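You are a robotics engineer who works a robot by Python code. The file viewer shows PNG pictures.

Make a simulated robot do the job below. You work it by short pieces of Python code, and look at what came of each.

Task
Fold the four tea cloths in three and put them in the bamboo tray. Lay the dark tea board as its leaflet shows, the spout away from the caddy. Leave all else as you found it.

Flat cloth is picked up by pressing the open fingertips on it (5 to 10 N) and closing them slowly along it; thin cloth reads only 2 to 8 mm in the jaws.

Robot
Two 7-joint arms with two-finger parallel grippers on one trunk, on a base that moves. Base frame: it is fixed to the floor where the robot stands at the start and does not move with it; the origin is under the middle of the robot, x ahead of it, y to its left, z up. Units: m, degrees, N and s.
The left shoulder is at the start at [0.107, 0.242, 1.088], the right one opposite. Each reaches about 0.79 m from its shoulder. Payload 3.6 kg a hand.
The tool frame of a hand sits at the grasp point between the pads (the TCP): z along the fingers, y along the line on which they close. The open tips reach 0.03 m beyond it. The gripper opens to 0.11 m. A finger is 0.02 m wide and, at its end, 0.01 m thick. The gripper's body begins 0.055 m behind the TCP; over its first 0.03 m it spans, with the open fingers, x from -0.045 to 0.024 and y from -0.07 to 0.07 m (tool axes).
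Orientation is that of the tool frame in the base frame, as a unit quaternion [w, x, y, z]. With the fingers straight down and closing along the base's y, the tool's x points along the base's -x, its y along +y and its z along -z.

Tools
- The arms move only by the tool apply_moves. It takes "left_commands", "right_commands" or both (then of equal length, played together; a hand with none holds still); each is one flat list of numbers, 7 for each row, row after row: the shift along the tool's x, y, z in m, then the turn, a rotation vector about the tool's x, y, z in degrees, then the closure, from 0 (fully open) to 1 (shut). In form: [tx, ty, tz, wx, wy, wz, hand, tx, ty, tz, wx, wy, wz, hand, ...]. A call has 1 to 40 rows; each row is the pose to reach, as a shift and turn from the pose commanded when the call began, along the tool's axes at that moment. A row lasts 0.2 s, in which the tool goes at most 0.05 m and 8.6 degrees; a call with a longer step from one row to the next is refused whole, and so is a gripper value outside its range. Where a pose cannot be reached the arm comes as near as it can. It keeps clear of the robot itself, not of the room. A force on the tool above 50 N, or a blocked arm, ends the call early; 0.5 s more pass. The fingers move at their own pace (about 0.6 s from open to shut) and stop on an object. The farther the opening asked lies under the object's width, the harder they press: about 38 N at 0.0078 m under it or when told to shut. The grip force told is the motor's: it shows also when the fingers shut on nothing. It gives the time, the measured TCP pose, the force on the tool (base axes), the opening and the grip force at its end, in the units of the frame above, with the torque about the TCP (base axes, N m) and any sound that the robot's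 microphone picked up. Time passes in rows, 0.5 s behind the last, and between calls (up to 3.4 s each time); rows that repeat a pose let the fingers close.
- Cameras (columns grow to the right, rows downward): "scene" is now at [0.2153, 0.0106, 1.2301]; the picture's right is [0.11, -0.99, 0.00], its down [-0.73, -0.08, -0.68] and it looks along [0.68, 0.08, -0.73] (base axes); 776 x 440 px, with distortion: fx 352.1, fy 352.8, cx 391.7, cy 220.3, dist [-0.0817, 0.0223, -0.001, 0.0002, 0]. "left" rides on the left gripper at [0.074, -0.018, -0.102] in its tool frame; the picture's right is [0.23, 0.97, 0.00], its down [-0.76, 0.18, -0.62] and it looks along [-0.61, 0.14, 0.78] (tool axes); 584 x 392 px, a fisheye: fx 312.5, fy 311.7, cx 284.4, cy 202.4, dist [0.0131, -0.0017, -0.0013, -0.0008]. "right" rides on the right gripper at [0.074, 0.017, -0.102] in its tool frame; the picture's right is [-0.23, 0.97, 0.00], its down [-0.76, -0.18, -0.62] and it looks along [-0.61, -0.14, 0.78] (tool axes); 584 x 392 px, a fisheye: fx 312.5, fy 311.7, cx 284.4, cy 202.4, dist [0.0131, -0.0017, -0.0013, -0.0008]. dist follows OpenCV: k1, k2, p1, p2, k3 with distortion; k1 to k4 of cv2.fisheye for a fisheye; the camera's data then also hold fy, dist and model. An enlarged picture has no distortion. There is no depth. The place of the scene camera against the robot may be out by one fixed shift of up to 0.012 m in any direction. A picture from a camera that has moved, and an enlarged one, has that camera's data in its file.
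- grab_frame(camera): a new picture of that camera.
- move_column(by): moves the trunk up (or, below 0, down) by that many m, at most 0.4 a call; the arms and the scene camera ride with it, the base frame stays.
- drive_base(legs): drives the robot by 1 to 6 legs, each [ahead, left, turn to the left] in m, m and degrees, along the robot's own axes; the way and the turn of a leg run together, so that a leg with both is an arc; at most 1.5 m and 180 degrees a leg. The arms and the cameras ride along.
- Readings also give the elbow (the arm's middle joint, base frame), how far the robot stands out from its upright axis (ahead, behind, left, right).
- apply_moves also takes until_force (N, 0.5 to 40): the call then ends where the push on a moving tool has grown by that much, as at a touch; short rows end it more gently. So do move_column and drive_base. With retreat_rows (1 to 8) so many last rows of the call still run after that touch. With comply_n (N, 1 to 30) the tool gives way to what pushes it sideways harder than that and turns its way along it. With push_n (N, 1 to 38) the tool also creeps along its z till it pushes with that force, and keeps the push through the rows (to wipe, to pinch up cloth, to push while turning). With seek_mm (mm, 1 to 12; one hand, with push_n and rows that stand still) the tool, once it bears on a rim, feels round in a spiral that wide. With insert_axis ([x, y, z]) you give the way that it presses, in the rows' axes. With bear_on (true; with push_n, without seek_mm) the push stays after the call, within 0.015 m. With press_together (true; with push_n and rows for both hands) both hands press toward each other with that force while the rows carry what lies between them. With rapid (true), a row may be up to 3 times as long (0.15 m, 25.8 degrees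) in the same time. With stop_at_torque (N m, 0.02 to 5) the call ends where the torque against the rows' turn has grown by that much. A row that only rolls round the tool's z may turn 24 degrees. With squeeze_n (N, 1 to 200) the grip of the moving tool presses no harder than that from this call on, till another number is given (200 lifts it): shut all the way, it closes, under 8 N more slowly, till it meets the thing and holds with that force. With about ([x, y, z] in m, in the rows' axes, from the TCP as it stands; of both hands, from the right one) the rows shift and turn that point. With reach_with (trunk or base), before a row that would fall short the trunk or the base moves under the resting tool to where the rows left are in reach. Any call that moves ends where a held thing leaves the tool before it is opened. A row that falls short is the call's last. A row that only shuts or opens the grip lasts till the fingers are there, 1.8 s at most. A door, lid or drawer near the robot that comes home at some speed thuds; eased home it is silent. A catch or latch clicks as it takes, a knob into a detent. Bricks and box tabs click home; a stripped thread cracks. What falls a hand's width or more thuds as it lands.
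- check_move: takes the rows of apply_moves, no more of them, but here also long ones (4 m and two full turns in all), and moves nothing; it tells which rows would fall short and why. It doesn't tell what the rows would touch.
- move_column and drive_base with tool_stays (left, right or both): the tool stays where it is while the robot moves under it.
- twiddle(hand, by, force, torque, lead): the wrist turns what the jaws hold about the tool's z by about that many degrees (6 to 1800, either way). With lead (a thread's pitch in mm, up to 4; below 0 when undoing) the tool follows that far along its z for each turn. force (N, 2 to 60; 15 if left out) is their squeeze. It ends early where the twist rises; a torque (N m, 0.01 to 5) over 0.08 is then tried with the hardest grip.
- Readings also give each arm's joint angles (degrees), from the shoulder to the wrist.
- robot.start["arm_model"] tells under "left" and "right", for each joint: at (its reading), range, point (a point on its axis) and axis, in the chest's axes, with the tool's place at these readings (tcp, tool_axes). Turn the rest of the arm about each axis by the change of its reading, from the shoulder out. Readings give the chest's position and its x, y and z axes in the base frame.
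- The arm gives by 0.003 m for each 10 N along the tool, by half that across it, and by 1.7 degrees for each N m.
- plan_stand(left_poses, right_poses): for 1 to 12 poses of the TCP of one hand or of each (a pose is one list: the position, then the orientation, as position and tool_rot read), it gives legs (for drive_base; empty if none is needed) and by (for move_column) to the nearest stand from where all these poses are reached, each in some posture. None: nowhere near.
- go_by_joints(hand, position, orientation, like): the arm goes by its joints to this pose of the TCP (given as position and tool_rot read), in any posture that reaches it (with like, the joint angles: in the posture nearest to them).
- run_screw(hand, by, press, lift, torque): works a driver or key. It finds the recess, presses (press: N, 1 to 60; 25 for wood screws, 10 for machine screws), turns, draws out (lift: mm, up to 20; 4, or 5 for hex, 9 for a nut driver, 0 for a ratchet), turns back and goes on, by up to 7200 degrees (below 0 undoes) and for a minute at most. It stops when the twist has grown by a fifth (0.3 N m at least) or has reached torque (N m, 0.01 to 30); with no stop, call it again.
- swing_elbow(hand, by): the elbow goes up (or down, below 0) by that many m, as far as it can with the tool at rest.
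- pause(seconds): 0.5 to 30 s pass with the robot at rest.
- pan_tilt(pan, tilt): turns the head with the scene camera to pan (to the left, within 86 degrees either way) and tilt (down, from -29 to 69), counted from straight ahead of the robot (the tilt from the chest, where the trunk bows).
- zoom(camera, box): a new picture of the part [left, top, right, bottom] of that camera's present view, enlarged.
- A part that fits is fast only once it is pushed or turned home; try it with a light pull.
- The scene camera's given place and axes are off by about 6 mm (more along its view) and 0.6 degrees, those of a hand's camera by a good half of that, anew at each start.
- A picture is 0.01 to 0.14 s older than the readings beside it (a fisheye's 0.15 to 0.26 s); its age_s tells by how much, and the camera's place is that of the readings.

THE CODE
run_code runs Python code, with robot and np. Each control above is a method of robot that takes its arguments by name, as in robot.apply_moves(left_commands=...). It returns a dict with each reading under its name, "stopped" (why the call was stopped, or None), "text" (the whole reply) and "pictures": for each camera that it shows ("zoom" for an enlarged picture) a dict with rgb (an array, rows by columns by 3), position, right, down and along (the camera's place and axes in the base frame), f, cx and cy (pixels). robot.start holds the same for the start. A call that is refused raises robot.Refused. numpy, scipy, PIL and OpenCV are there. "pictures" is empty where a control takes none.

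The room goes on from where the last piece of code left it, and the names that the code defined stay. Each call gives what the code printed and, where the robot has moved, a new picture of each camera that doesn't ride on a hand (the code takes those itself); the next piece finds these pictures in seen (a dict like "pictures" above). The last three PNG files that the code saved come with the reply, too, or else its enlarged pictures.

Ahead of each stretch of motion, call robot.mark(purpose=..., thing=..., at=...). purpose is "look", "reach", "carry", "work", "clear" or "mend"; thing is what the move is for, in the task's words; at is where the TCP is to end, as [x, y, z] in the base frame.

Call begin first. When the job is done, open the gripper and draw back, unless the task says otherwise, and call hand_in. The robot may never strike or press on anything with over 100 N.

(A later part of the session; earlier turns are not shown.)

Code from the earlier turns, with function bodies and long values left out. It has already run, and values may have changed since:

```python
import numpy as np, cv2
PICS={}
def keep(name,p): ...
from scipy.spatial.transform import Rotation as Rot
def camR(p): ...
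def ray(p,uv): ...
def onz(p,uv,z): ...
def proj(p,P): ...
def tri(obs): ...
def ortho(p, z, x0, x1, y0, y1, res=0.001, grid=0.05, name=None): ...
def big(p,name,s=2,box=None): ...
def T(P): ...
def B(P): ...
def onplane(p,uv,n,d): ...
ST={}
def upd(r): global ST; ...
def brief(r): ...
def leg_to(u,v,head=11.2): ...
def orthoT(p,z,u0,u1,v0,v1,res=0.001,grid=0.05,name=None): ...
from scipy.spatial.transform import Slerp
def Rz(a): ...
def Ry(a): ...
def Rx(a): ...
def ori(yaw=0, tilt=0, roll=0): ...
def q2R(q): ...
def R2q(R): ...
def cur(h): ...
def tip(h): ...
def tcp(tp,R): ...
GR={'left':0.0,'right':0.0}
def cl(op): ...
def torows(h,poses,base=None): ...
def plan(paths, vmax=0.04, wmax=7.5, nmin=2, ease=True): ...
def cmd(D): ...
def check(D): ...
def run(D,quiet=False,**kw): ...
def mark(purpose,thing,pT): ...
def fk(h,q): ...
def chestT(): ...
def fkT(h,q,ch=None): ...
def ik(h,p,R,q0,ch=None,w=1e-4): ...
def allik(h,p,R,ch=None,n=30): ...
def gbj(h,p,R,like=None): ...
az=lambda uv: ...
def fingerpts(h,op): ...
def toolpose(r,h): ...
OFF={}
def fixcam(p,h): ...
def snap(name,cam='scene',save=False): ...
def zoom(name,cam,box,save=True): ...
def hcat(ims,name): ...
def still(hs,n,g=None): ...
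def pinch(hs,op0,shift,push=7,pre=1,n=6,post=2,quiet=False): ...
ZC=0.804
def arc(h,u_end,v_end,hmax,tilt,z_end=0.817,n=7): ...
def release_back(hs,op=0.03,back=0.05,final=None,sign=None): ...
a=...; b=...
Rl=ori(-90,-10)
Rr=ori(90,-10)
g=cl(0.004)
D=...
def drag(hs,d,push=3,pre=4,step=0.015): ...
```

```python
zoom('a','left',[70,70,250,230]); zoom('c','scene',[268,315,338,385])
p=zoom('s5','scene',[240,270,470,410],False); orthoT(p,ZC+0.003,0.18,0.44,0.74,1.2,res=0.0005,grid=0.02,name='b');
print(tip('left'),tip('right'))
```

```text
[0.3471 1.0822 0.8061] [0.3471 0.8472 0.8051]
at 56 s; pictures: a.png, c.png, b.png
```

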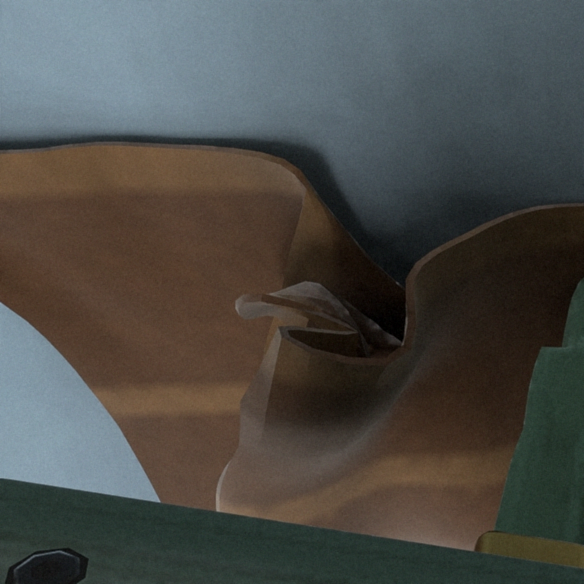

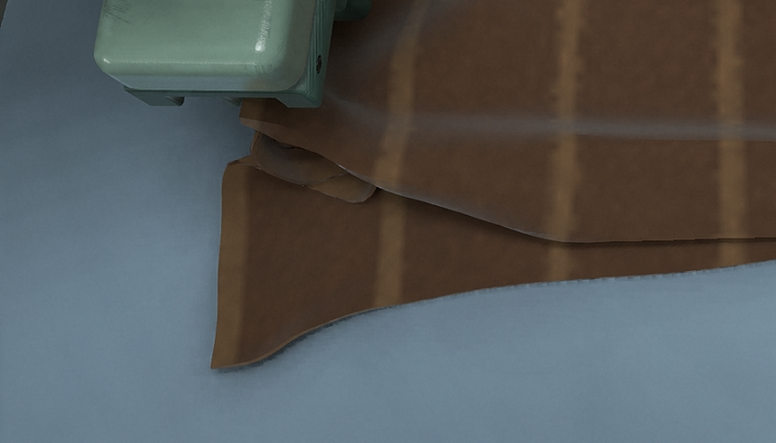

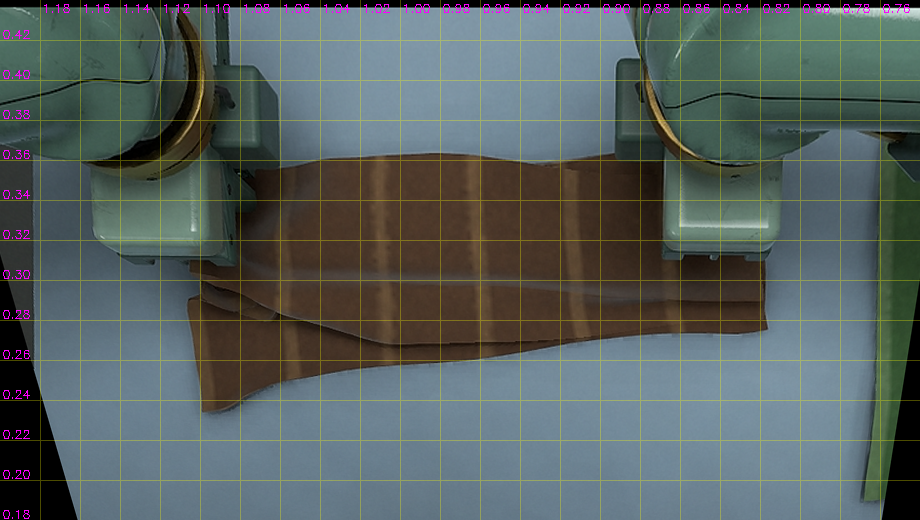

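```python
g=cl(0.004)
RlA=ori(-90,0,-35); RrA=ori(90,-20,35)
print(RlA[:,2],RrA[:,2])
W={'left':[(tcp([0.346,1.083,0.822],ori(-90,-6,-10)),ori(-90,-6,-10),g),(tcp([0.343,1.086,0.826],RlA),RlA,g),(tcp([0.343,1.086,0.816],RlA),RlA,g)],
   'right':[(tcp([0.335,0.87,0.83],ori(90,-12,8)),ori(90,-12,8),g),(tcp([0.263,1.07,0.835],RrA),RrA,g),(tcp([0.261,1.078,0.816],RrA),RrA,g)]}
D=plan(W,vmax=0.03); print(len(D['left']),check(D))
```

```text
[ 0.     -0.5736 -0.8192] [ 0.2802  0.5736 -0.7698]
11 every row is in reach
at 56 s; pictures: scene
```

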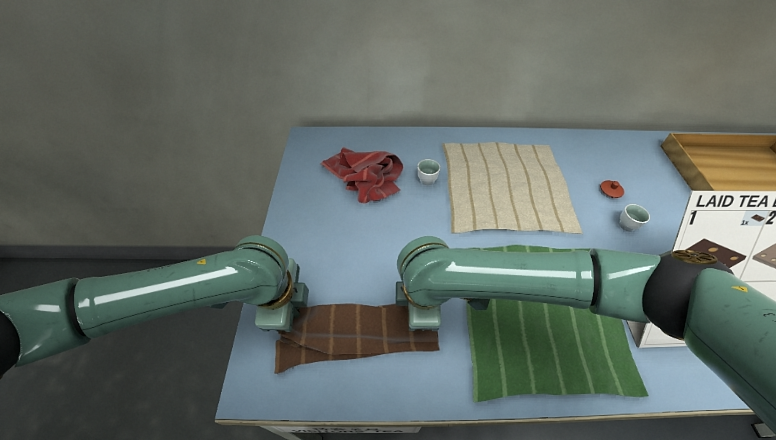

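```python
mark('mend','brown tea cloth',W['right'][-1][0]); r=run(D)
if not r['stopped']:
    drag(['left','right'],{'left':[0.09,0,0],'right':[0,0,0]},push=5,pre=6,step=0.012)
snap('l5','left'); snap('r5','right'); hcat([PICS['l5']['rgb'],PICS['r5']['rgb']],'a')
zoom('b','scene',[220,230,470,410]);
```

```text
t 59.0 stopped None
  left T [0.343  1.1034 0.8405] F [0.3, -0.1, 0.0] open 0.005 gf 0.1 elbT [0.128  1.3672 1.115 ] q [38.1, 50.8, -67.5, 92.2, 104.6, -57.9, -51.8]
  right T [0.2524 1.0608 0.8393] F [0.1, -0.6, -0.4] open 0.0034 gf 0.0 elbT [0.1844 0.668  1.039 ] q [41.3, 3.7, -94.0, 89.2, 30.7, -57.8, 18.5]
  baseT [-0.0496  0.8992] 11.5 chestT [-0.0228  0.9004  1.291 ] travel [-0.404, 0.359]
   ["left joints allow a turn about the tool's z of: [120.0, -230.0]", "right joints allow a turn about the tool's z of: [100.0, -260.0]"]
t 62.2 stopped None
  left T [0.4323 1.0964 0.8333] F [-0.9, -0.4, 5.7] open 0.005 gf 0.8 elbT [0.1842 1.3062 1.1012] q [46.2, 36.5, -64.7, 66.8, 113.3, -68.1, -60.6]
  right T [0.2541 1.0664 0.834 ] F [-0.4, -1.3, 5.0] open 0.0031 gf 0.1 elbT [0.1834 0.6741 1.039 ] q [41.1, 2.5, -94.2, 86.7, 30.4, -56.0, 17.7]
  baseT [-0.0496  0.8992] 11.5 chestT [-0.0236  0.9     1.291 ] travel [-0.404, 0.359]
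   ["left joints allow a turn about the tool's z of: [110.0, -260.0]", "right joints allow a turn about the tool's z of: [90.0, -260.0]"]
at 62 s; pictures: scene, a.png, b.png
```

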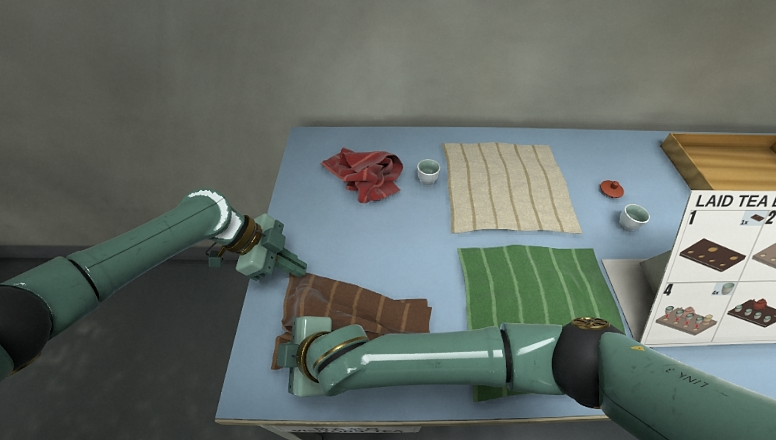

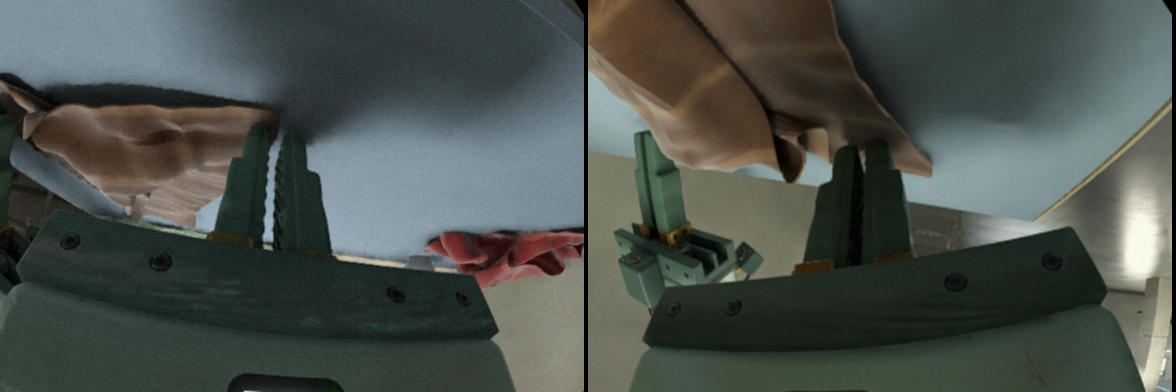

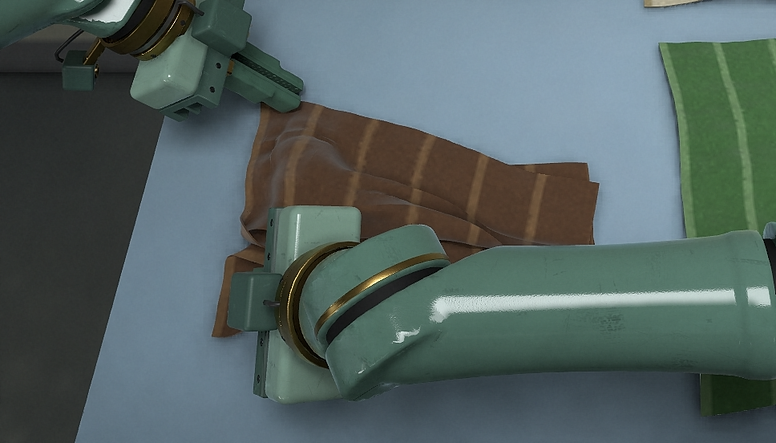

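```python
def slide(moves,push=5,pre=1,n=8):
    # moves: {hand:(dtip,Rend or None)}
    D={}
    for h,(d,Re) in moves.items():
        p,R=cur(h); t=tip(h); Re=R if Re is None else Re
        S=Slerp([0,1],Rot.from_matrix([R,Re])); rows=[(p,R,GR[h])]*pre
        for i in range(1,n+1):
            Ri=S(i/n).as_matrix(); rows.append((tcp(t+np.array(d)*i/n,Ri),Ri,GR[h]))
        D[h]=rows
    return D
D=slide({'left':([0.085,0,0.001],ori(-90,-14,-28)),'right':([-0.02,0,0],None)},n=9)
c=check(D); print(c)
if 'every' in c:
    mark('mend','brown tea cloth',D['left'][-1][0]); run(D,push_n=5)
    snap('l5','left'); snap('r5','right'); hcat([PICS['l5']['rgb'],PICS['r5']['rgb']],'a')
    zoom('b','scene',[220,210,470,410]);
```

```text
every row is in reach
t 64.8 stopped None
  left T [0.5109 1.0936 0.8361] F [-0.6, -0.3, 1.9] open 0.005 gf 0.2 elbT [0.2144 1.2685 1.1039] q [51.1, 28.6, -63.8, 55.8, 99.7, -59.6, -67.3]
  right T [0.236  1.0686 0.8339] F [2.1, -0.4, 10.2] open 0.0025 gf 0.2 elbT [0.1734 0.6741 1.031 ] q [38.7, 2.5, -94.3, 88.7, 27.6, -58.2, 19.6]
  baseT [-0.0496  0.8992] 11.5 chestT [-0.0232  0.9     1.291 ] travel [-0.404, 0.359]
   ["left joints allow a turn about the tool's z of: [100.0, -240.0]", "right joints allow a turn about the tool's z of: [90.0, -260.0]"]
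at 65 s; pictures: scene, a.png, b.png
```

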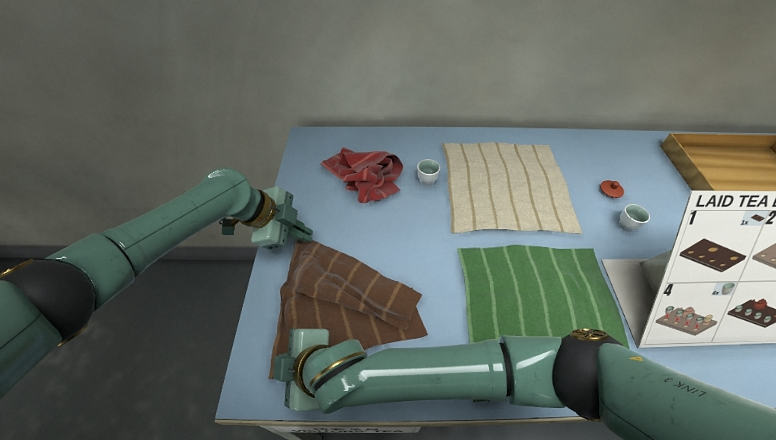

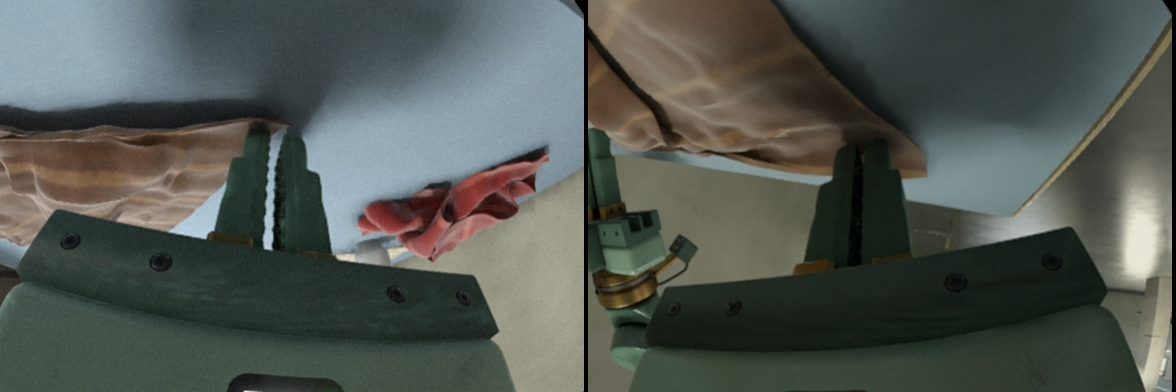

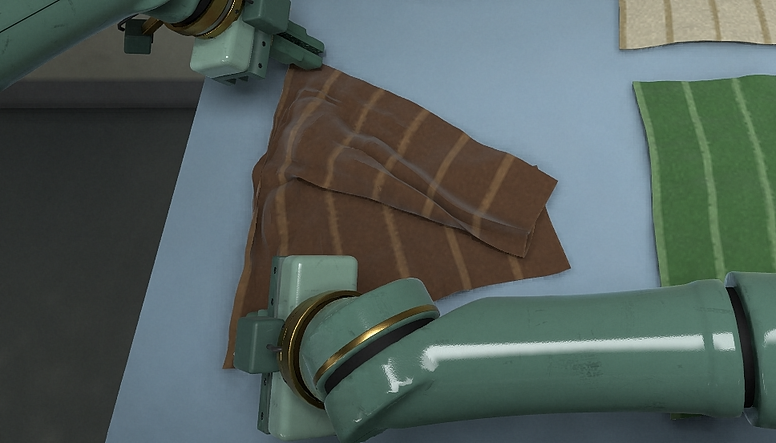

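```python
orthoT(PICS['b'],ZC+0.002,0.18,0.56,0.74,1.2,res=0.0005,grid=0.02,name='c');
zoom('a','scene',[360,260,440,350]);
```

```text
at 65 s; pictures: c.png, a.png
```

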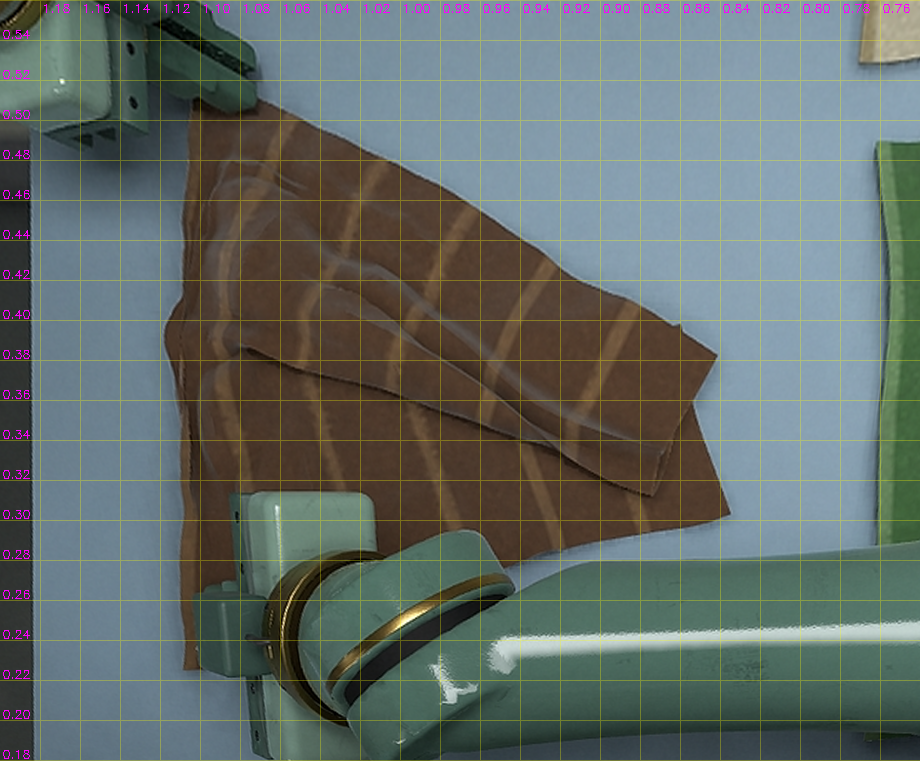

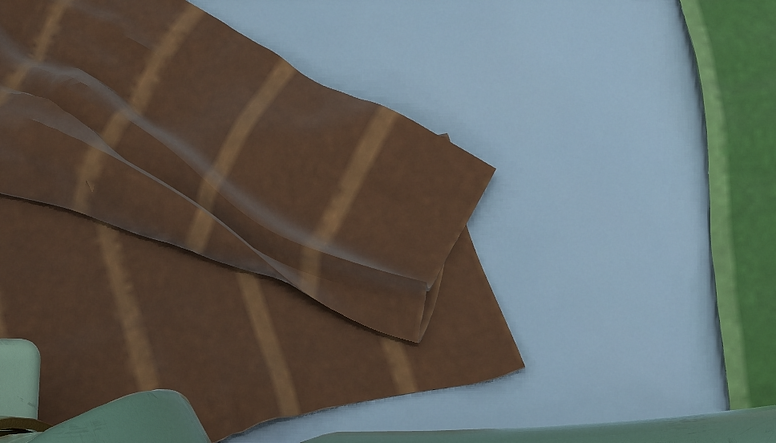

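```python
RlA=ori(-90,-12,-20); RrA=ori(90,0,20); g=cl(0.004)
tl,tr=tip('left'),tip('right'); Rl,Rr=cur('left')[1],cur('right')[1]
W={'left':[(tcp(tl+[-0.003,0.003,0.022],Rl),Rl,g),(tcp([0.44,0.955,0.838],RlA),RlA,g),(tcp([0.427,0.937,0.814],RlA),RlA,g)],
   'right':[(tcp(tr+[0,-0.006,0.022],Rr),Rr,g),(tcp([0.305,0.875,0.838],RrA),RrA,g),(tcp([0.309,0.859,0.812],RrA),RrA,g)]}
D=plan(W,vmax=0.03); c=check(D); print(c)
if 'every' in c:
    mark('mend','brown tea cloth',W['right'][-1][0]); r=run(D)
    D=slide({'left':([0.062,-0.012,0],ori(-90,-20,-20)),'right':([-0.074,-0.024,0],None)},pre=5,n=8)
    print(check(D)); run(D,push_n=4)
    zoom('b','scene',[220,210,470,410]);
```

```text
every row is in reach
t 67.7 stopped None
  left T [0.4216 0.9463 0.8407] F [-0.3, -0.1, 0.0] open 0.005 gf 0.3 elbT [0.2151 1.2357 1.0871] q [49.8, 22.7, -76.4, 81.7, 69.5, -65.8, -16.5]
  right T [0.3076 0.847  0.837 ] F [0.1, -0.2, -0.1] open 0.0034 gf 0.1 elbT [0.2101 0.5252 1.104 ] q [53.1, 30.5, -90.5, 99.4, 75.6, -67.2, -0.2]
  baseT [-0.0496  0.8992] 11.5 chestT [-0.0229  0.9002  1.2914] travel [-0.404, 0.359]
   ["left joints allow a turn about the tool's z of: [160.0, -210.0]", "right joints allow a turn about the tool's z of: [180.0, -180.0]"]
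every row is in reach
t 70.8 stopped None
  left T [0.4806 0.9341 0.8369] F [-0.2, -0.3, -0.3] open 0.005 gf 0.0 elbT [0.2295 1.2002 1.0888] q [51.8, 15.9, -75.0, 68.0, 64.6, -57.0, -26.1]
  right T [0.2347 0.8274 0.8328] F [1.5, 0.7, 8.9] open 0.0034 gf 0.1 elbT [0.1761 0.4923 1.095 ] q [46.9, 37.4, -92.9, 112.9, 64.1, -68.1, 9.4]
  baseT [-0.0496  0.8992] 11.5 chestT [-0.0229  0.9002  1.2914] travel [-0.404, 0.359]
   ["left joints allow a turn about the tool's z of: [160.0, -220.0]", "right joints allow a turn about the tool's z of: [200.0, -220.0]"]
at 71 s; pictures: scene, b.png
```

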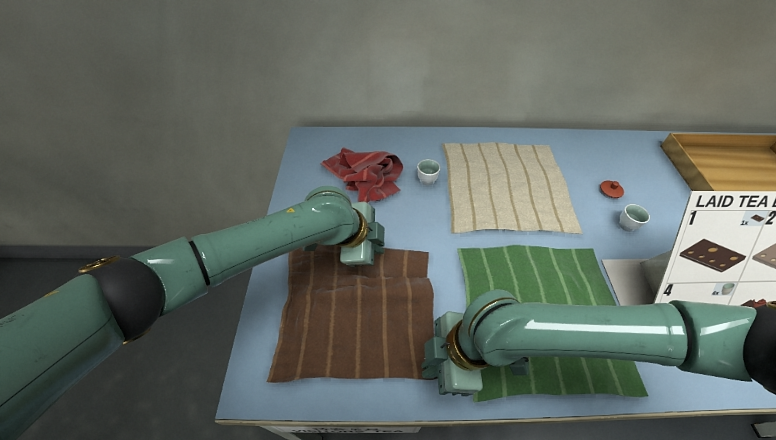

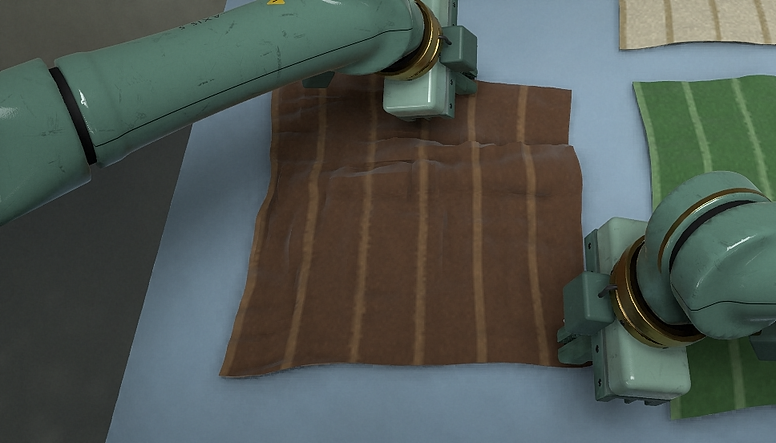

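```python
def prof(p,uv,ax):
    o=T(p['position']); d=T(ray(p,uv)[0]); t=((np.array(ax)-o[:2])@d[:2])/(d[:2]@d[:2]); X=o+t*d
    return round(float(np.linalg.norm(X[:2]-ax)),3),round(float(X[2]),3)
ax=np.array([-0.1428,0.9035])
print([prof(PICS['zr'],uv,ax) for uv in [(210,226),(350,227),(450,237),(520,267),(570,264),(175,444),(235,455),(300,467),(400,486),(470,487)]])
print([prof(PICS['zl'],uv,ax) for uv in [(410,110),(260,150),(180,192),(90,250),(20,308),(410,432),(320,472),(270,497),(150,545)]])
def fixold(p,r,h):
    q=dict(p); q['position']=p['position']+q2R(r[h+'_tool_rot'])@OFF[h]; return q
R1=fixold(PICS['right1'],robot.start,'right'); L1=fixold(PICS['left1'],robot.start,'left')
for nm,obs in [('nr top',[(PICS['s0'],(493,192)),(R1,(506,104))]),('fr top',[(PICS['s0'],(461,116)),(R1,(517,206))]),('fl top',[(PICS['s0'],(294,123)),(PICS['s4'],(657,114))]),('nl top',[(L1,(92,99)),(PICS['s3'],(668,294))])]:
    X,e=tri(obs); print(nm,T(X),e)
hcat([orthoT(PICS['s0'],0.853,0.5,0.92,-0.3,0.2,res=0.001,grid=0.05),orthoT(PICS['s0'],0.803,0.5,0.92,-0.3,0.2,res=0.001,grid=0.05)],'a')
p=zoom('s5','scene',[230,220,470,410],False); orthoT(p,ZC,0.18,0.54,0.74,1.2,res=0.0005,grid=0.02,name='b');
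```

```text
[(0.216, 0.334), (0.143, 0.578), (0.114, 0.678), (0.086, 0.733), (0.084, 0.758), (0.197, 0.496), (0.144, 0.613), (0.11, 0.705), (0.081, 0.793), (0.06, 0.825)]
[(0.225, 0.196), (0.172, 0.493), (0.143, 0.592), (0.114, 0.68), (0.091, 0.738), (0.143, 0.588), (0.104, 0.695), (0.091, 0.742), (0.063, 0.816)]
nr top [ 0.6195 -0.2398  0.8224] [0.01653836459393498, 0.01653836459393508]
fr top [ 0.8539 -0.2292  0.8412] [0.0028019848705977957, 0.002801984870598154]
fl top [0.8537 0.1175 0.8392] [0.005516842542124284, 0.0055168425421243785]
nl top [0.6192 0.1187 0.8318] [0.01689245183376457, 0.01689245183376472]
at 71 s; pictures: a.png, b.png
```

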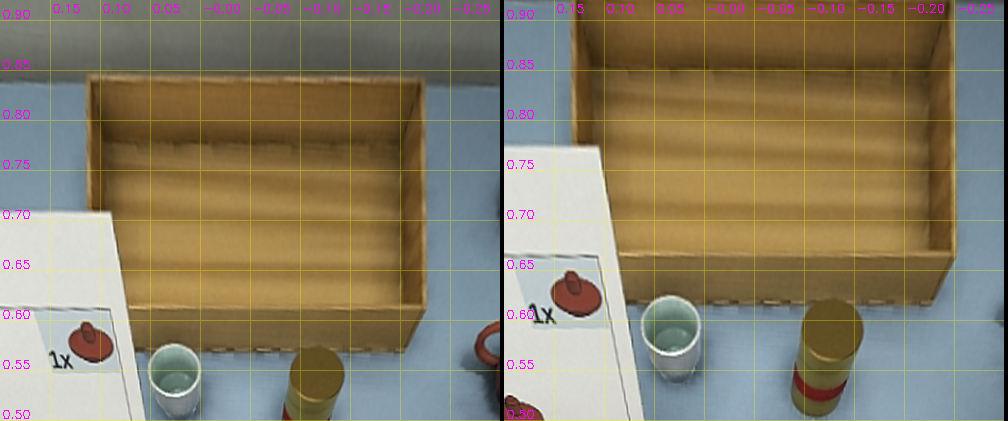

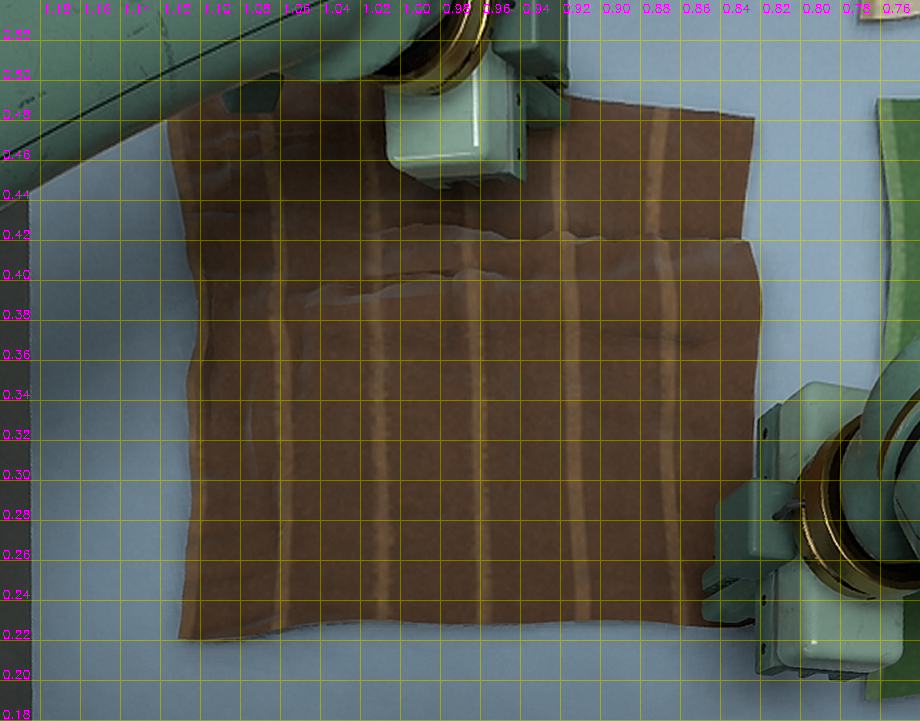

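```python
def chest_at(u,v,z,yaw=0):
    f=(z-1.0927)/(1.2915-1.0927); x=0.0886+f*(0.0267-0.0886); pit=14.18+f*(4.08-14.18)
    return np.array([u,v,0])+Rz(yaw)@np.array([x,0,z]), Rz(yaw)@Ry(pit)
LEAF=np.array([[0.283+(0.445-0.283)*a,v,0.803+(1.06-0.803)*a] for a in np.linspace(0,1,27) for v in np.linspace(0.02,0.452,44)])
def segd(a,b,P=LEAF):
    d=b-a; t=np.clip((P-a)@d/(d@d),0,1); return np.linalg.norm(P-a-t[:,None]*d,axis=1).min()
def clear_pts(S,E,Wr,p,R):
    c=[segd(S,E)-0.047,segd(E,E+1e-6)-0.045,segd(E,Wr)-0.034,segd(Wr,p-R[:,2]*0.09)-0.048]
    b=p-R[:,2]*0.07-R[:,0]*0.01; c.append(segd(b-R[:,1]*0.05,b+R[:,1]*0.05)-0.04); k=p-R[:,2]*0.11+R[:,0]*0.078; c.append(segd(k,k+1e-6)-0.035)
    c.append(segd(p,p+R[:,2]*0.03)-0.02)
    return min(c)
def clear_now(h):
    p,R=cur(h); _,_,pts=fkT(h,ST[h+'_joint angles']); return round(clear_pts(pts[1],pts[3],pts[5],p,R),3)
def elbow(S,Wr,phi,h):
    L1,L2=0.3134,0.2893; d=np.linalg.norm(Wr-S)
    if d>L1+L2-0.002: return None
    n=(Wr-S)/d; a=(L1**2-L2**2+d*d)/(2*d); r=np.sqrt(L1**2-a*a)
    out=np.cross([0,0,1],n); out/=np.linalg.norm(out); up=np.cross(n,out)
    if h=='right': out=-out
    return S+a*n+r*(np.cos(np.radians(phi))*out+np.sin(np.radians(phi))*up)
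for u0 in(0.63,0.66,0.735):
  for zt in(1.19,1.24,1.29):
    c,C=chest_at(0.055,-0.09,zt); S=c+C@np.array([0.0192,0.2416,0]); line=f'{u0} {zt} '
    for nm,tp in(('B',[u0+0.10,0.06,0.885]),('C',[u0+0.025,0.06,0.825])):
        best=None
        for t in range(0,-66,-5):
            R=ori(-90,t); p=tcp(tp,R); Wr=p-R[:,2]*0.19
            if np.linalg.norm(Wr-S)>0.588: continue
            cs=[round(clear_pts(S,elbow(S,Wr,ph,'left'),Wr,p,R),3) for ph in(0,30,60)]
            if best is None or cs[1]>best[1][1]: best=(t,cs,round(np.linalg.norm(Wr-S),3))
        line+=f' {nm} {best}'
    print(line.replace('np.float64',''))
```

```text
0.63 1.19  B (-15, [(0.034), (0.091), (0.117)], (0.556)) C (-5, [(0.009), (0.061), (0.087)], (0.531))
0.63 1.24  B (-20, [(0.055), (0.092), (0.112)], (0.565)) C (-5, [(0.023), (0.06), (0.08)], (0.561))
0.63 1.29  B (-25, [(0.06), (0.084), (0.098)], (0.581)) C (-10, [(0.028), (0.052), (0.066)], (0.579))
0.66 1.19  B (-25, [(0.027), (0.084), (0.11)], (0.552)) C (-10, [(0.007), (0.059), (0.085)], (0.542))
0.66 1.24  B (-25, [(0.052), (0.083), (0.102)], (0.578)) C (-10, [(0.023), (0.056), (0.076)], (0.572))
0.66 1.29  B (-35, [(0.047), (0.069), (0.082)], (0.585)) C (-20, [(0.019), (0.044), (0.058)], (0.577))
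0.735 1.19  B (-45, [(0.005), (0.048), (0.074)], (0.574)) C (-25, [(-0.002), (0.044), (0.069)], (0.566))
0.735 1.24  B (-65, [(-0.017), (0.007), (0.023)], (0.587)) C (-30, [(0.008), (0.034), (0.051)], (0.585))
0.735 1.29  B None C None
at 71 s; pictures: none, as the robot has not moved
```

```python
g=cl(.06); tl,tr=tip('left'),tip('right'); Rl,Rr=cur('left')[1],cur('right')[1]; g0=GR['left']
RL=ori(-90); RR=ori(90)
W={'left':[(tcp(tl+[-0.004,0.004,0.025],Rl),Rl,g0),(tcp([0.325,1.065,0.84],RL),RL,g),(tcp([0.313,1.073,0.825],RL),RL,g),(tcp([0.313,1.073,0.809],RL),RL,g)],
   'right':[(tcp(tr+[0,-0.006,0.025],Rr),Rr,g0),(tcp([0.308,0.85,0.84],RR),RR,g),(tcp([0.317,0.854,0.825],RR),RR,g),(tcp([0.317,0.854,0.806],RR),RR,g)]}
D=plan(W,vmax=0.03); c=check(D); print(c)
if 'every' in c:
    mark('reach','brown tea cloth',W['right'][-1][0]); run(D,quiet=True)
    mark('work','brown tea cloth',W['right'][-1][0])
    r=pinch(['left','right'],0.06,[0,0,0],pre=5,n=10)
    snap('l5','left'); snap('r5','right'); hcat([PICS['l5']['rgb'],PICS['r5']['rgb']],'a')
    hcat([orthoT(PICS['l5'],ZC,0.18,0.52,0.95,1.15,res=0.0005,grid=0.02),orthoT(PICS['r5'],ZC,0.18,0.52,0.78,0.98,res=0.0005,grid=0.02)],'c')
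```

```text
every row is in reach
t 79.1 stopped None
  left T [0.3128 1.0724 0.833 ] F [-0.6, -1.4, 6.1] open 0.0022 gf 37.1 elbT [0.1831 1.3165 1.108 ] q [49.0, 39.1, -83.7, 102.9, 77.6, -91.5, 3.9]
  right T [0.3164 0.8538 0.8297] F [0.3, 1.3, 7.6] open 0.0022 gf 38.2 elbT [0.2408 0.5884 1.1079] q [57.8, 18.3, -95.2, 91.1, 80.9, -90.1, 15.6]
  baseT [-0.0496  0.8992] 11.5 chestT [-0.0236  0.9002  1.2915] travel [-0.404, 0.359]
   ["left joints allow a turn about the tool's z of: [180.0, -170.0]", "right joints allow a turn about the tool's z of: [160.0, -190.0]"]
at 79 s; pictures: scene, a.png, c.png
```

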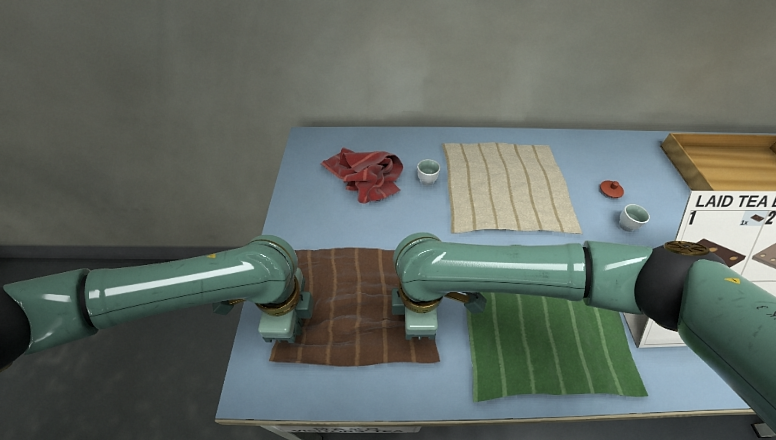

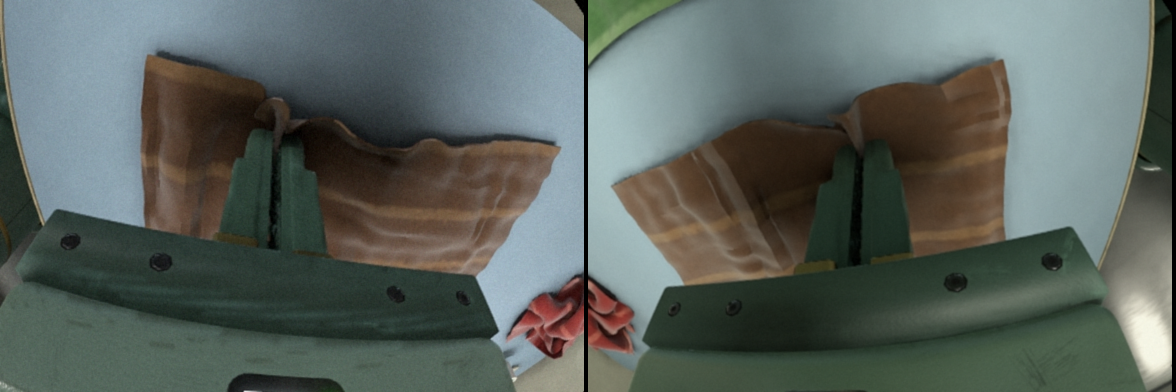

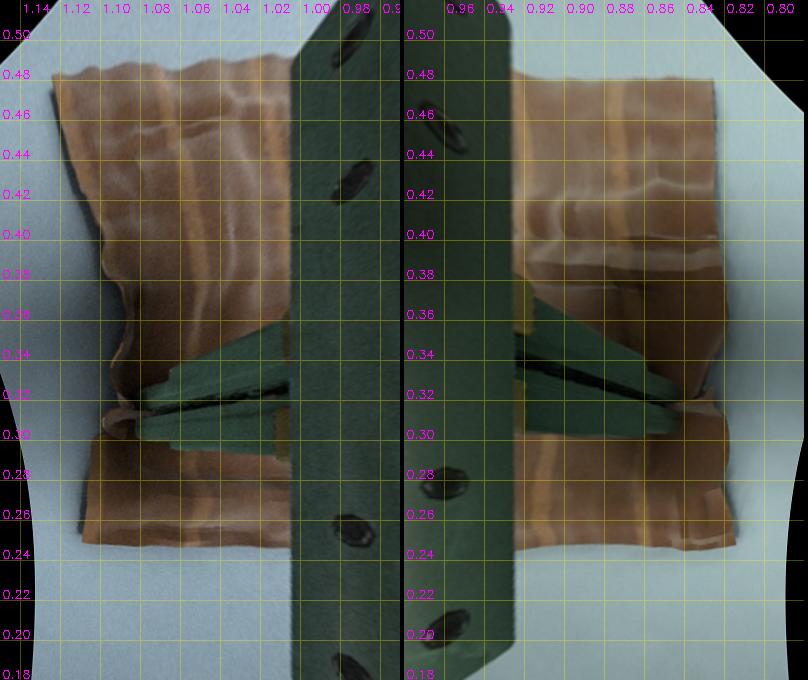

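```python
def both(u,vc,z,tilt,half,g=1.0,du=0,dz=0):
    RL=ori(-90,tilt); RR=ori(90,tilt)
    return (tcp([u+du,vc+half,z+dz],RL),RL,g),(tcp([u-du,vc-half,z-dz],RR),RR,g)
def path2(L): 
    P=[both(*a) for a in L]; return {'left':[p[0] for p in P],'right':[p[1] for p in P]}
HALF=0.113
W=path2([(0.335,0.963,0.87,0,0.110),(0.40,0.96,1.0,-15,HALF),(0.47,0.945,1.17,-38,HALF),(0.52,0.934,1.29,-50,HALF)])
D=plan(W,vmax=0.033); c=check(D); print(len(D['left']),c)
if 'every' in c:
    mark('carry','brown tea cloth',W['right'][-1][0]); run(D)
    snap('l5','left'); snap('r5','right'); hcat([PICS['l5']['rgb'],PICS['r5']['rgb']],'a')
```

```text
18 every row is in reach
t 83.3 stopped None
  left T [0.4953 1.0457 1.3077] F [0.1, -4.4, -0.6] open 0.0022 gf 37.4 elbT [0.2673 1.2978 1.3141] q [96.5, 34.7, -66.3, 110.2, 92.2, -118.3, 15.2]
  right T [0.497  0.8221 1.3065] F [-1.0, 2.9, -0.4] open 0.0022 gf 37.6 elbT [0.2848 0.5522 1.3498] q [104.3, 25.1, -76.5, 104.4, 92.3, -114.6, 21.9]
  baseT [-0.0496  0.8992] 11.5 chestT [-0.0226  0.9     1.2912] travel [-0.404, 0.359]
   ["left joints allow a turn about the tool's z of: [180.0, -150.0]", "right joints allow a turn about the tool's z of: [150.0, -190.0]"]
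at 84 s; pictures: scene, a.png
```

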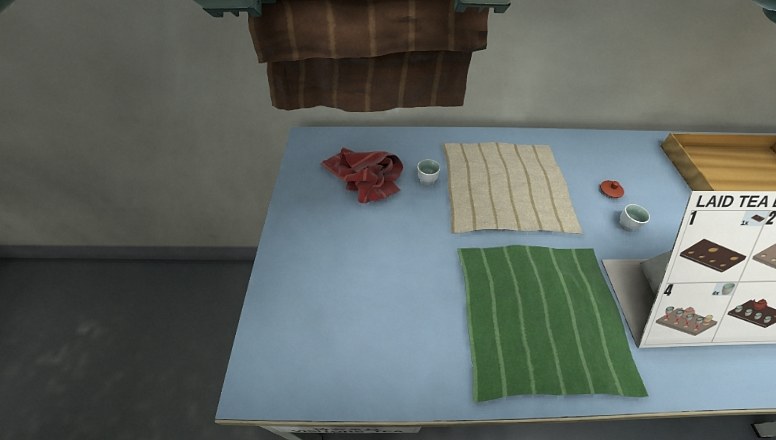

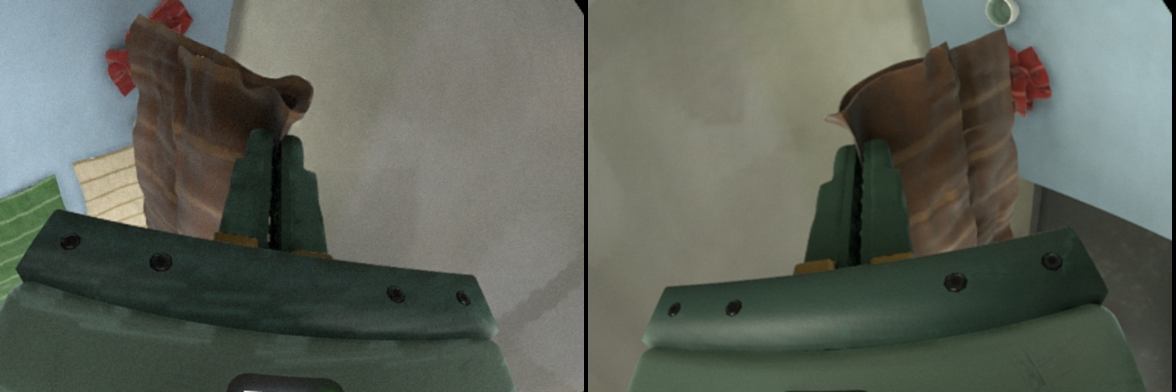

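```python
S=snap('s6')
for nm,obs in [('longL',[(S,(272,108)),(PICS['l5'],(137,14))]),('flapL',[(S,(259,62)),(PICS['l5'],(181,45))]),('longR',[(S,(464,105)),(PICS['r5'],(416,29))]),('flapR',[(S,(486,48)),(PICS['r5'],(357,42))])]:
    X,e=tri(obs); print(nm,T(X),np.round(e,4))
print(tip('left'),tip('right'))
mark('carry','brown tea cloth',[0.58,-0.168,1.307])
r=robot.drive_base(legs=[leg_to(0.035,-0.09)]); brief(r); print(r['stands out'])
snap('l5','left'); snap('r5','right'); hcat([PICS['l5']['rgb'],PICS['r5']['rgb']],'a')
```

```text
longL [0.5322 1.0821 1.1175] [0.003 0.003]
flapL [0.5237 1.0747 1.197 ] [0.0004 0.0004]
longR [0.5346 0.7921 1.122 ] [0. 0.]
flapR [0.5195 0.7815 1.2171] [0.0011 0.0011]
[0.5183 1.0457 1.2884] [0.5199 0.8222 1.2872]
t 92.4 stopped None
  left T [0.5758 0.0697 1.308 ] F [0.1, -4.9, -0.3] open 0.0022 gf 36.9 elbT [0.3496 0.3243 1.313 ] q [96.4, 34.8, -66.1, 110.2, 92.1, -117.9, 14.9]
  right T [ 0.5753 -0.1542  1.3072] F [-1.0, 3.1, -0.5] open 0.0022 gf 38.3 elbT [ 0.3619 -0.4222  1.3501] q [104.4, 25.1, -76.5, 104.4, 92.3, -114.6, 21.8]
  baseT [ 0.0325 -0.071 ] 10.8 chestT [ 0.0563 -0.0721  1.2914] travel [-0.405, 0.358]
[0.58, 0.3, 0.47, 0.41]
at 93 s; pictures: scene, a.png
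```

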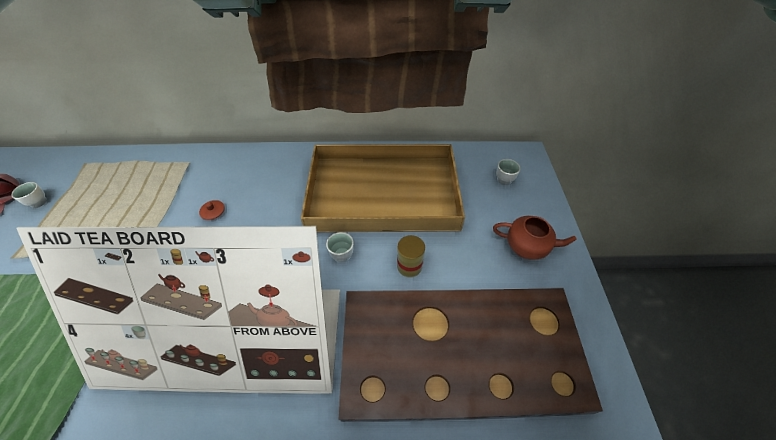

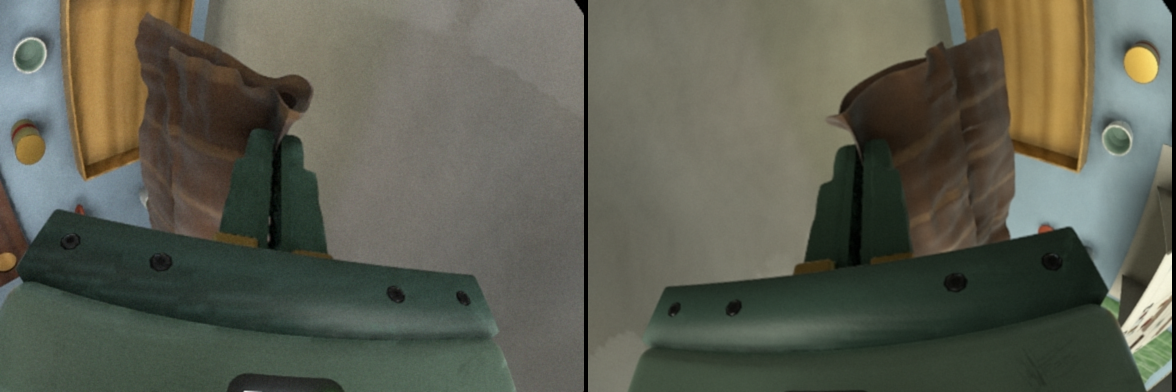

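```python
S=snap('s7'); Z=zoom('tray0','scene',[285,130,485,285]); zoom('brd0','scene',[320,270,620,435],False); zoom('pot0','scene',[470,145,600,275],False)
a=zoom('a1','left',[0,0,160,220],False); b=zoom('b1','right',[420,0,584,220],False); hcat([a['rgb'],b['rgb']],'a')
for nm,obs in [('leafTR',[(S,(316.5,227)),(PICS['s0'],(300,165))]),('leafTL',[(S,(17,228)),(PICS['s4'],(665,153))])]:
    X,e=tri(obs); print(nm,T(X),np.round(e,4))
```

```text
leafTR [0.4349 0.0227 1.06  ] [0.0003 0.0003]
leafTL [0.4305 0.4449 1.0551] [0.0066 0.0066]
at 94 s; pictures: tray0.png, a.png
```

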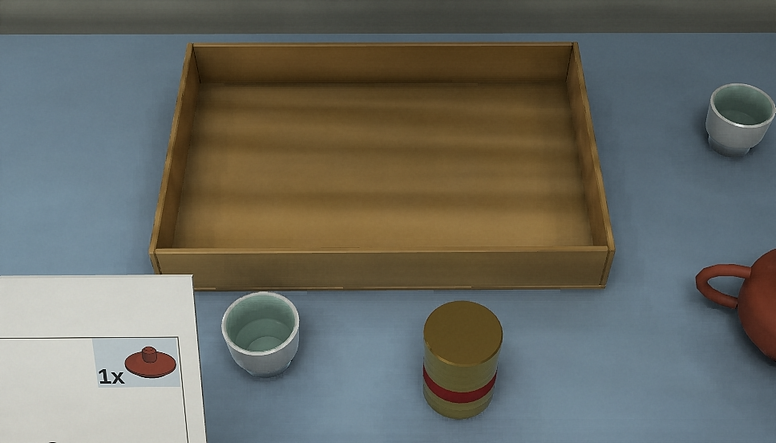

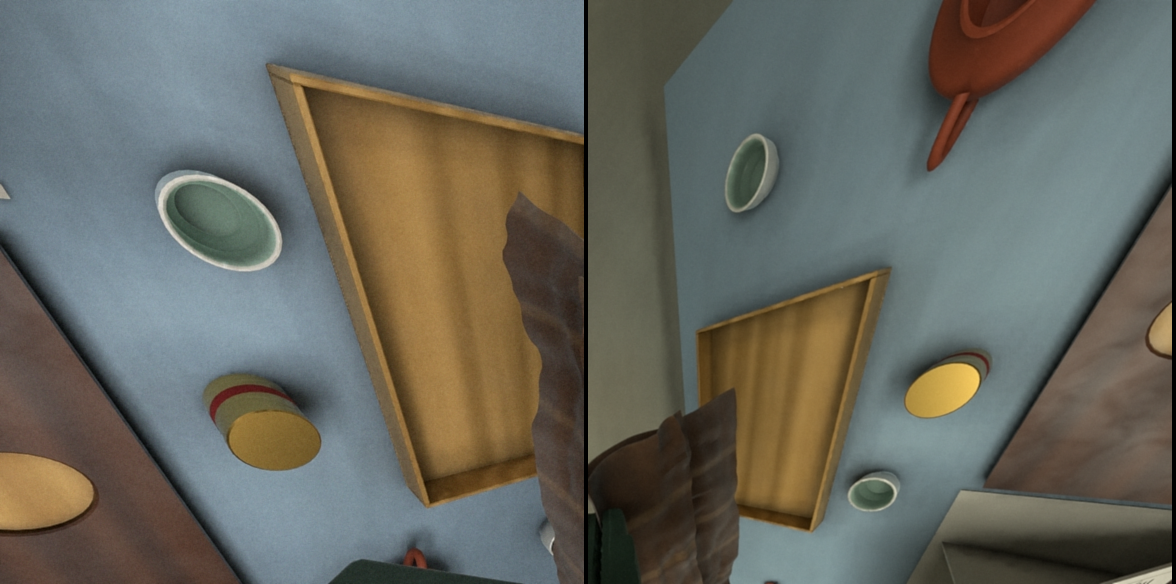

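```python
A,Bb=PICS['a1'],PICS['b1']; Z=PICS['tray0']
for nm,obs in [('nl in top',[(Z,(157,249)),(A,(304,85)),(Bb,(812-588,525))]),('nr in top',[(Z,(607,246)),(A,(428,502)),(Bb,(873-588,279))]),('fr out top',[(Z,(578,42)),(Bb,(697-588,331))]),
               ('caddy top',[(Z,(463,333)),(A,(275,440)),(Bb,(943-588,390))]),('cup rim',[(Z,(261,321)),(A,(221,221)),(Bb,(873-588,492))]),('nl out bot',[(Z,(158,290)),(A,(267,64))]),('nr out bot',[(Z,(606,288)),(Bb,(891-588,268))])]:
    X,e=tri(obs); print(nm,T(X),np.round(e,4))
print(T(onz(Z,[(157,249),(607,246),(572,46),(193,47)],0.848)))
print(T(onz(Z,[(200,84),(567,82)],0.809)))
print('L',T(onz(A,[(304,85),(428,502)],0.848)),'R',T(onz(Bb,[(812-588,525),(873-588,279),(700-588,335)],0.848)))
```

```text
nl in top [0.6194 0.1091 0.8433] [0.0035 0.0038 0.0071]
nr in top [ 0.6199 -0.2245  0.8513] [0.0019 0.0051 0.0034]
fr out top [ 0.8404 -0.2252  0.8584] [0.0017 0.0017]
caddy top [ 0.5254 -0.1138  0.8762] [0.0014 0.004  0.0037]
cup rim [0.5528 0.0268 0.8461] [0.0028 0.003  0.0052]
nl out bot [0.6152 0.1156 0.8039] [0.0007 0.0007]
nr out bot [ 0.6139 -0.2291  0.8045] [0.0009 0.0009]
[[ 0.62    0.109   0.848 ]
 [ 0.6202 -0.2246  0.848 ]
 [ 0.846  -0.2234  0.848 ]
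 [ 0.8473  0.1106  0.848 ]]
[[ 0.8425  0.1103  0.809 ]
 [ 0.8425 -0.2236  0.809 ]]
L [[ 0.6217  0.111   0.848 ]
 [ 0.6258 -0.2295  0.848 ]] R [[ 0.6115  0.1018  0.848 ]
 [ 0.6174 -0.2236  0.848 ]
 [ 0.8433 -0.2172  0.848 ]]
at 94 s; pictures: none, as the robot has not moved
```

```python
LEAF=np.array([[0.28+(0.437-0.28)*a,v,0.803+(1.06-0.803)*a] for a in np.linspace(0,1,27) for v in np.linspace(0.02,0.452,44)])
def phi_now(h):
    _,_,pts=fkT(h,ST[h+'_joint angles']); S_,E,Wr=pts[1],pts[3],pts[5]; n=(Wr-S_)/np.linalg.norm(Wr-S_)
    out=np.cross([0,0,1],n); out/=np.linalg.norm(out); up=np.cross(n,out)
    if h=='right': out=-out
    e=E-S_; return round(float(np.degrees(np.arctan2(e@up,e@out))),1)
def arms(): print('  clear',clear_now('left'),clear_now('right'),'phi',phi_now('left'),phi_now('right'))
mark('carry','brown tea cloth',[0.60,-0.17,1.21])
r=robot.drive_base(legs=[leg_to(0.06,-0.08)]); brief(r)
r=robot.move_column(by=-0.10); brief(r); arms()
r=robot.swing_elbow(hand='left',by=0.2); brief(r); arms()
```

```text
t 95.1 stopped None
  left T [0.5992 0.0657 1.3098] F [0.0, -3.4, -0.3] open 0.0022 gf 36.6 elbT [0.3729 0.3177 1.3141] q [96.5, 34.8, -66.0, 110.2, 92.3, -117.9, 14.9]
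  right T [ 0.6006 -0.1573  1.3089] F [-0.7, 1.9, -0.3] open 0.0022 gf 38.0 elbT [ 0.3912 -0.4291  1.3501] q [104.5, 25.1, -76.4, 104.4, 92.5, -114.6, 21.9]
  baseT [ 0.0551 -0.0832] 11.4 chestT [ 0.0814 -0.08    1.2913] travel [-0.405, 0.358]
t 97.0 stopped None
  left T [0.6001 0.0649 1.2103] F [-0.1, -3.4, -0.2] open 0.0022 gf 36.8 elbT [0.3832 0.3339 1.2479] q [109.6, 38.6, -75.2, 115.9, 96.2, -113.1, 19.8]
  right T [ 0.6016 -0.1578  1.2101] F [-0.6, 1.6, -0.5] open 0.0022 gf 37.9 elbT [ 0.4032 -0.4398  1.285 ] q [117.0, 27.2, -84.2, 109.8, 96.9, -110.4, 26.8]
  baseT [ 0.0552 -0.0833] 11.4 chestT [ 0.1093 -0.0806  1.1913] travel [-0.305, 0.458]
  clear 0.132 0.201 phi -5.4 4.7
t 99.0 stopped None
  left T [0.6008 0.0646 1.2092] F [0.1, -5.0, -0.7] open 0.0022 gf 36.9 elbT [0.2752 0.2624 1.4458] q [162.9, 22.3, -140.8, 115.7, 96.3, -50.3, 13.3]
  right T [ 0.6024 -0.157   1.2079] F [-0.9, 3.2, -0.4] open 0.0022 gf 37.8 elbT [ 0.4035 -0.4389  1.2831] q [116.7, 27.2, -84.2, 109.8, 96.7, -110.3, 26.7]
  baseT [ 0.0552 -0.0833] 11.4 chestT [ 0.1098 -0.0804  1.1911] travel [-0.305, 0.458]
  clear 0.131 0.199 phi 54.4 4.6
at 99 s; pictures: scene
```

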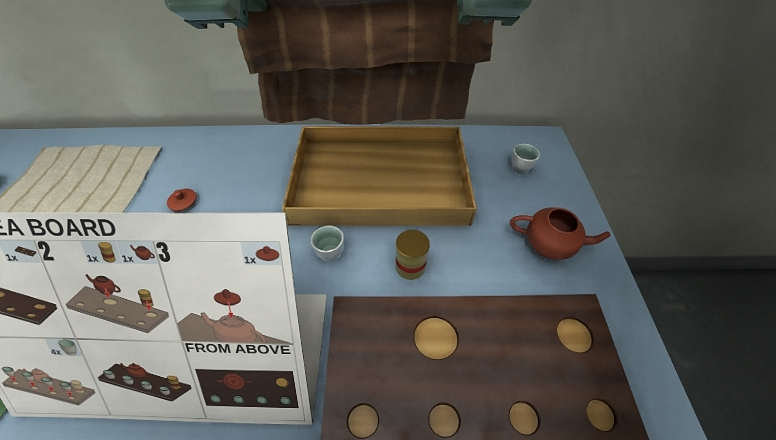

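```python
HALF=0.1105; VC=-0.059
W=path2([(0.70,VC,1.12,-45,HALF),(0.728,VC,1.03,-40,HALF)])
D=plan(W,vmax=0.025); c=check(D); print(len(D['left']),c)
if 'every' in c:
    mark('carry','brown tea cloth',W['right'][-1][0]); run(D); arms()
    snap('l5','left'); snap('r5','right'); hcat([PICS['l5']['rgb'],PICS['r5']['rgb']],'a')
    zoom('b','scene',[270,60,490,240])
```

```text
10 every row is in reach
t 101.8 stopped None
  left T [0.7103 0.0511 1.0535] F [0.5, -4.8, 0.0] open 0.0022 gf 36.8 elbT [0.4072 0.2599 1.292 ] q [121.2, 22.8, -122.9, 88.6, 86.5, -60.1, 3.5]
  right T [ 0.7096 -0.1703  1.0536] F [-0.4, 3.4, -0.4] open 0.0022 gf 38.1 elbT [ 0.428  -0.4131  1.1839] q [96.4, 22.1, -85.9, 84.9, 78.2, -89.8, 3.1]
  baseT [ 0.0552 -0.0833] 11.4 chestT [ 0.1095 -0.0804  1.1935] travel [-0.305, 0.458]
   ["left joints allow a turn about the tool's z of: [170.0, -170.0]", "right joints allow a turn about the tool's z of: [170.0, -170.0]"]
  clear 0.142 0.216 phi 31.2 -3.7
at 103 s; pictures: scene, a.png, b.png
```

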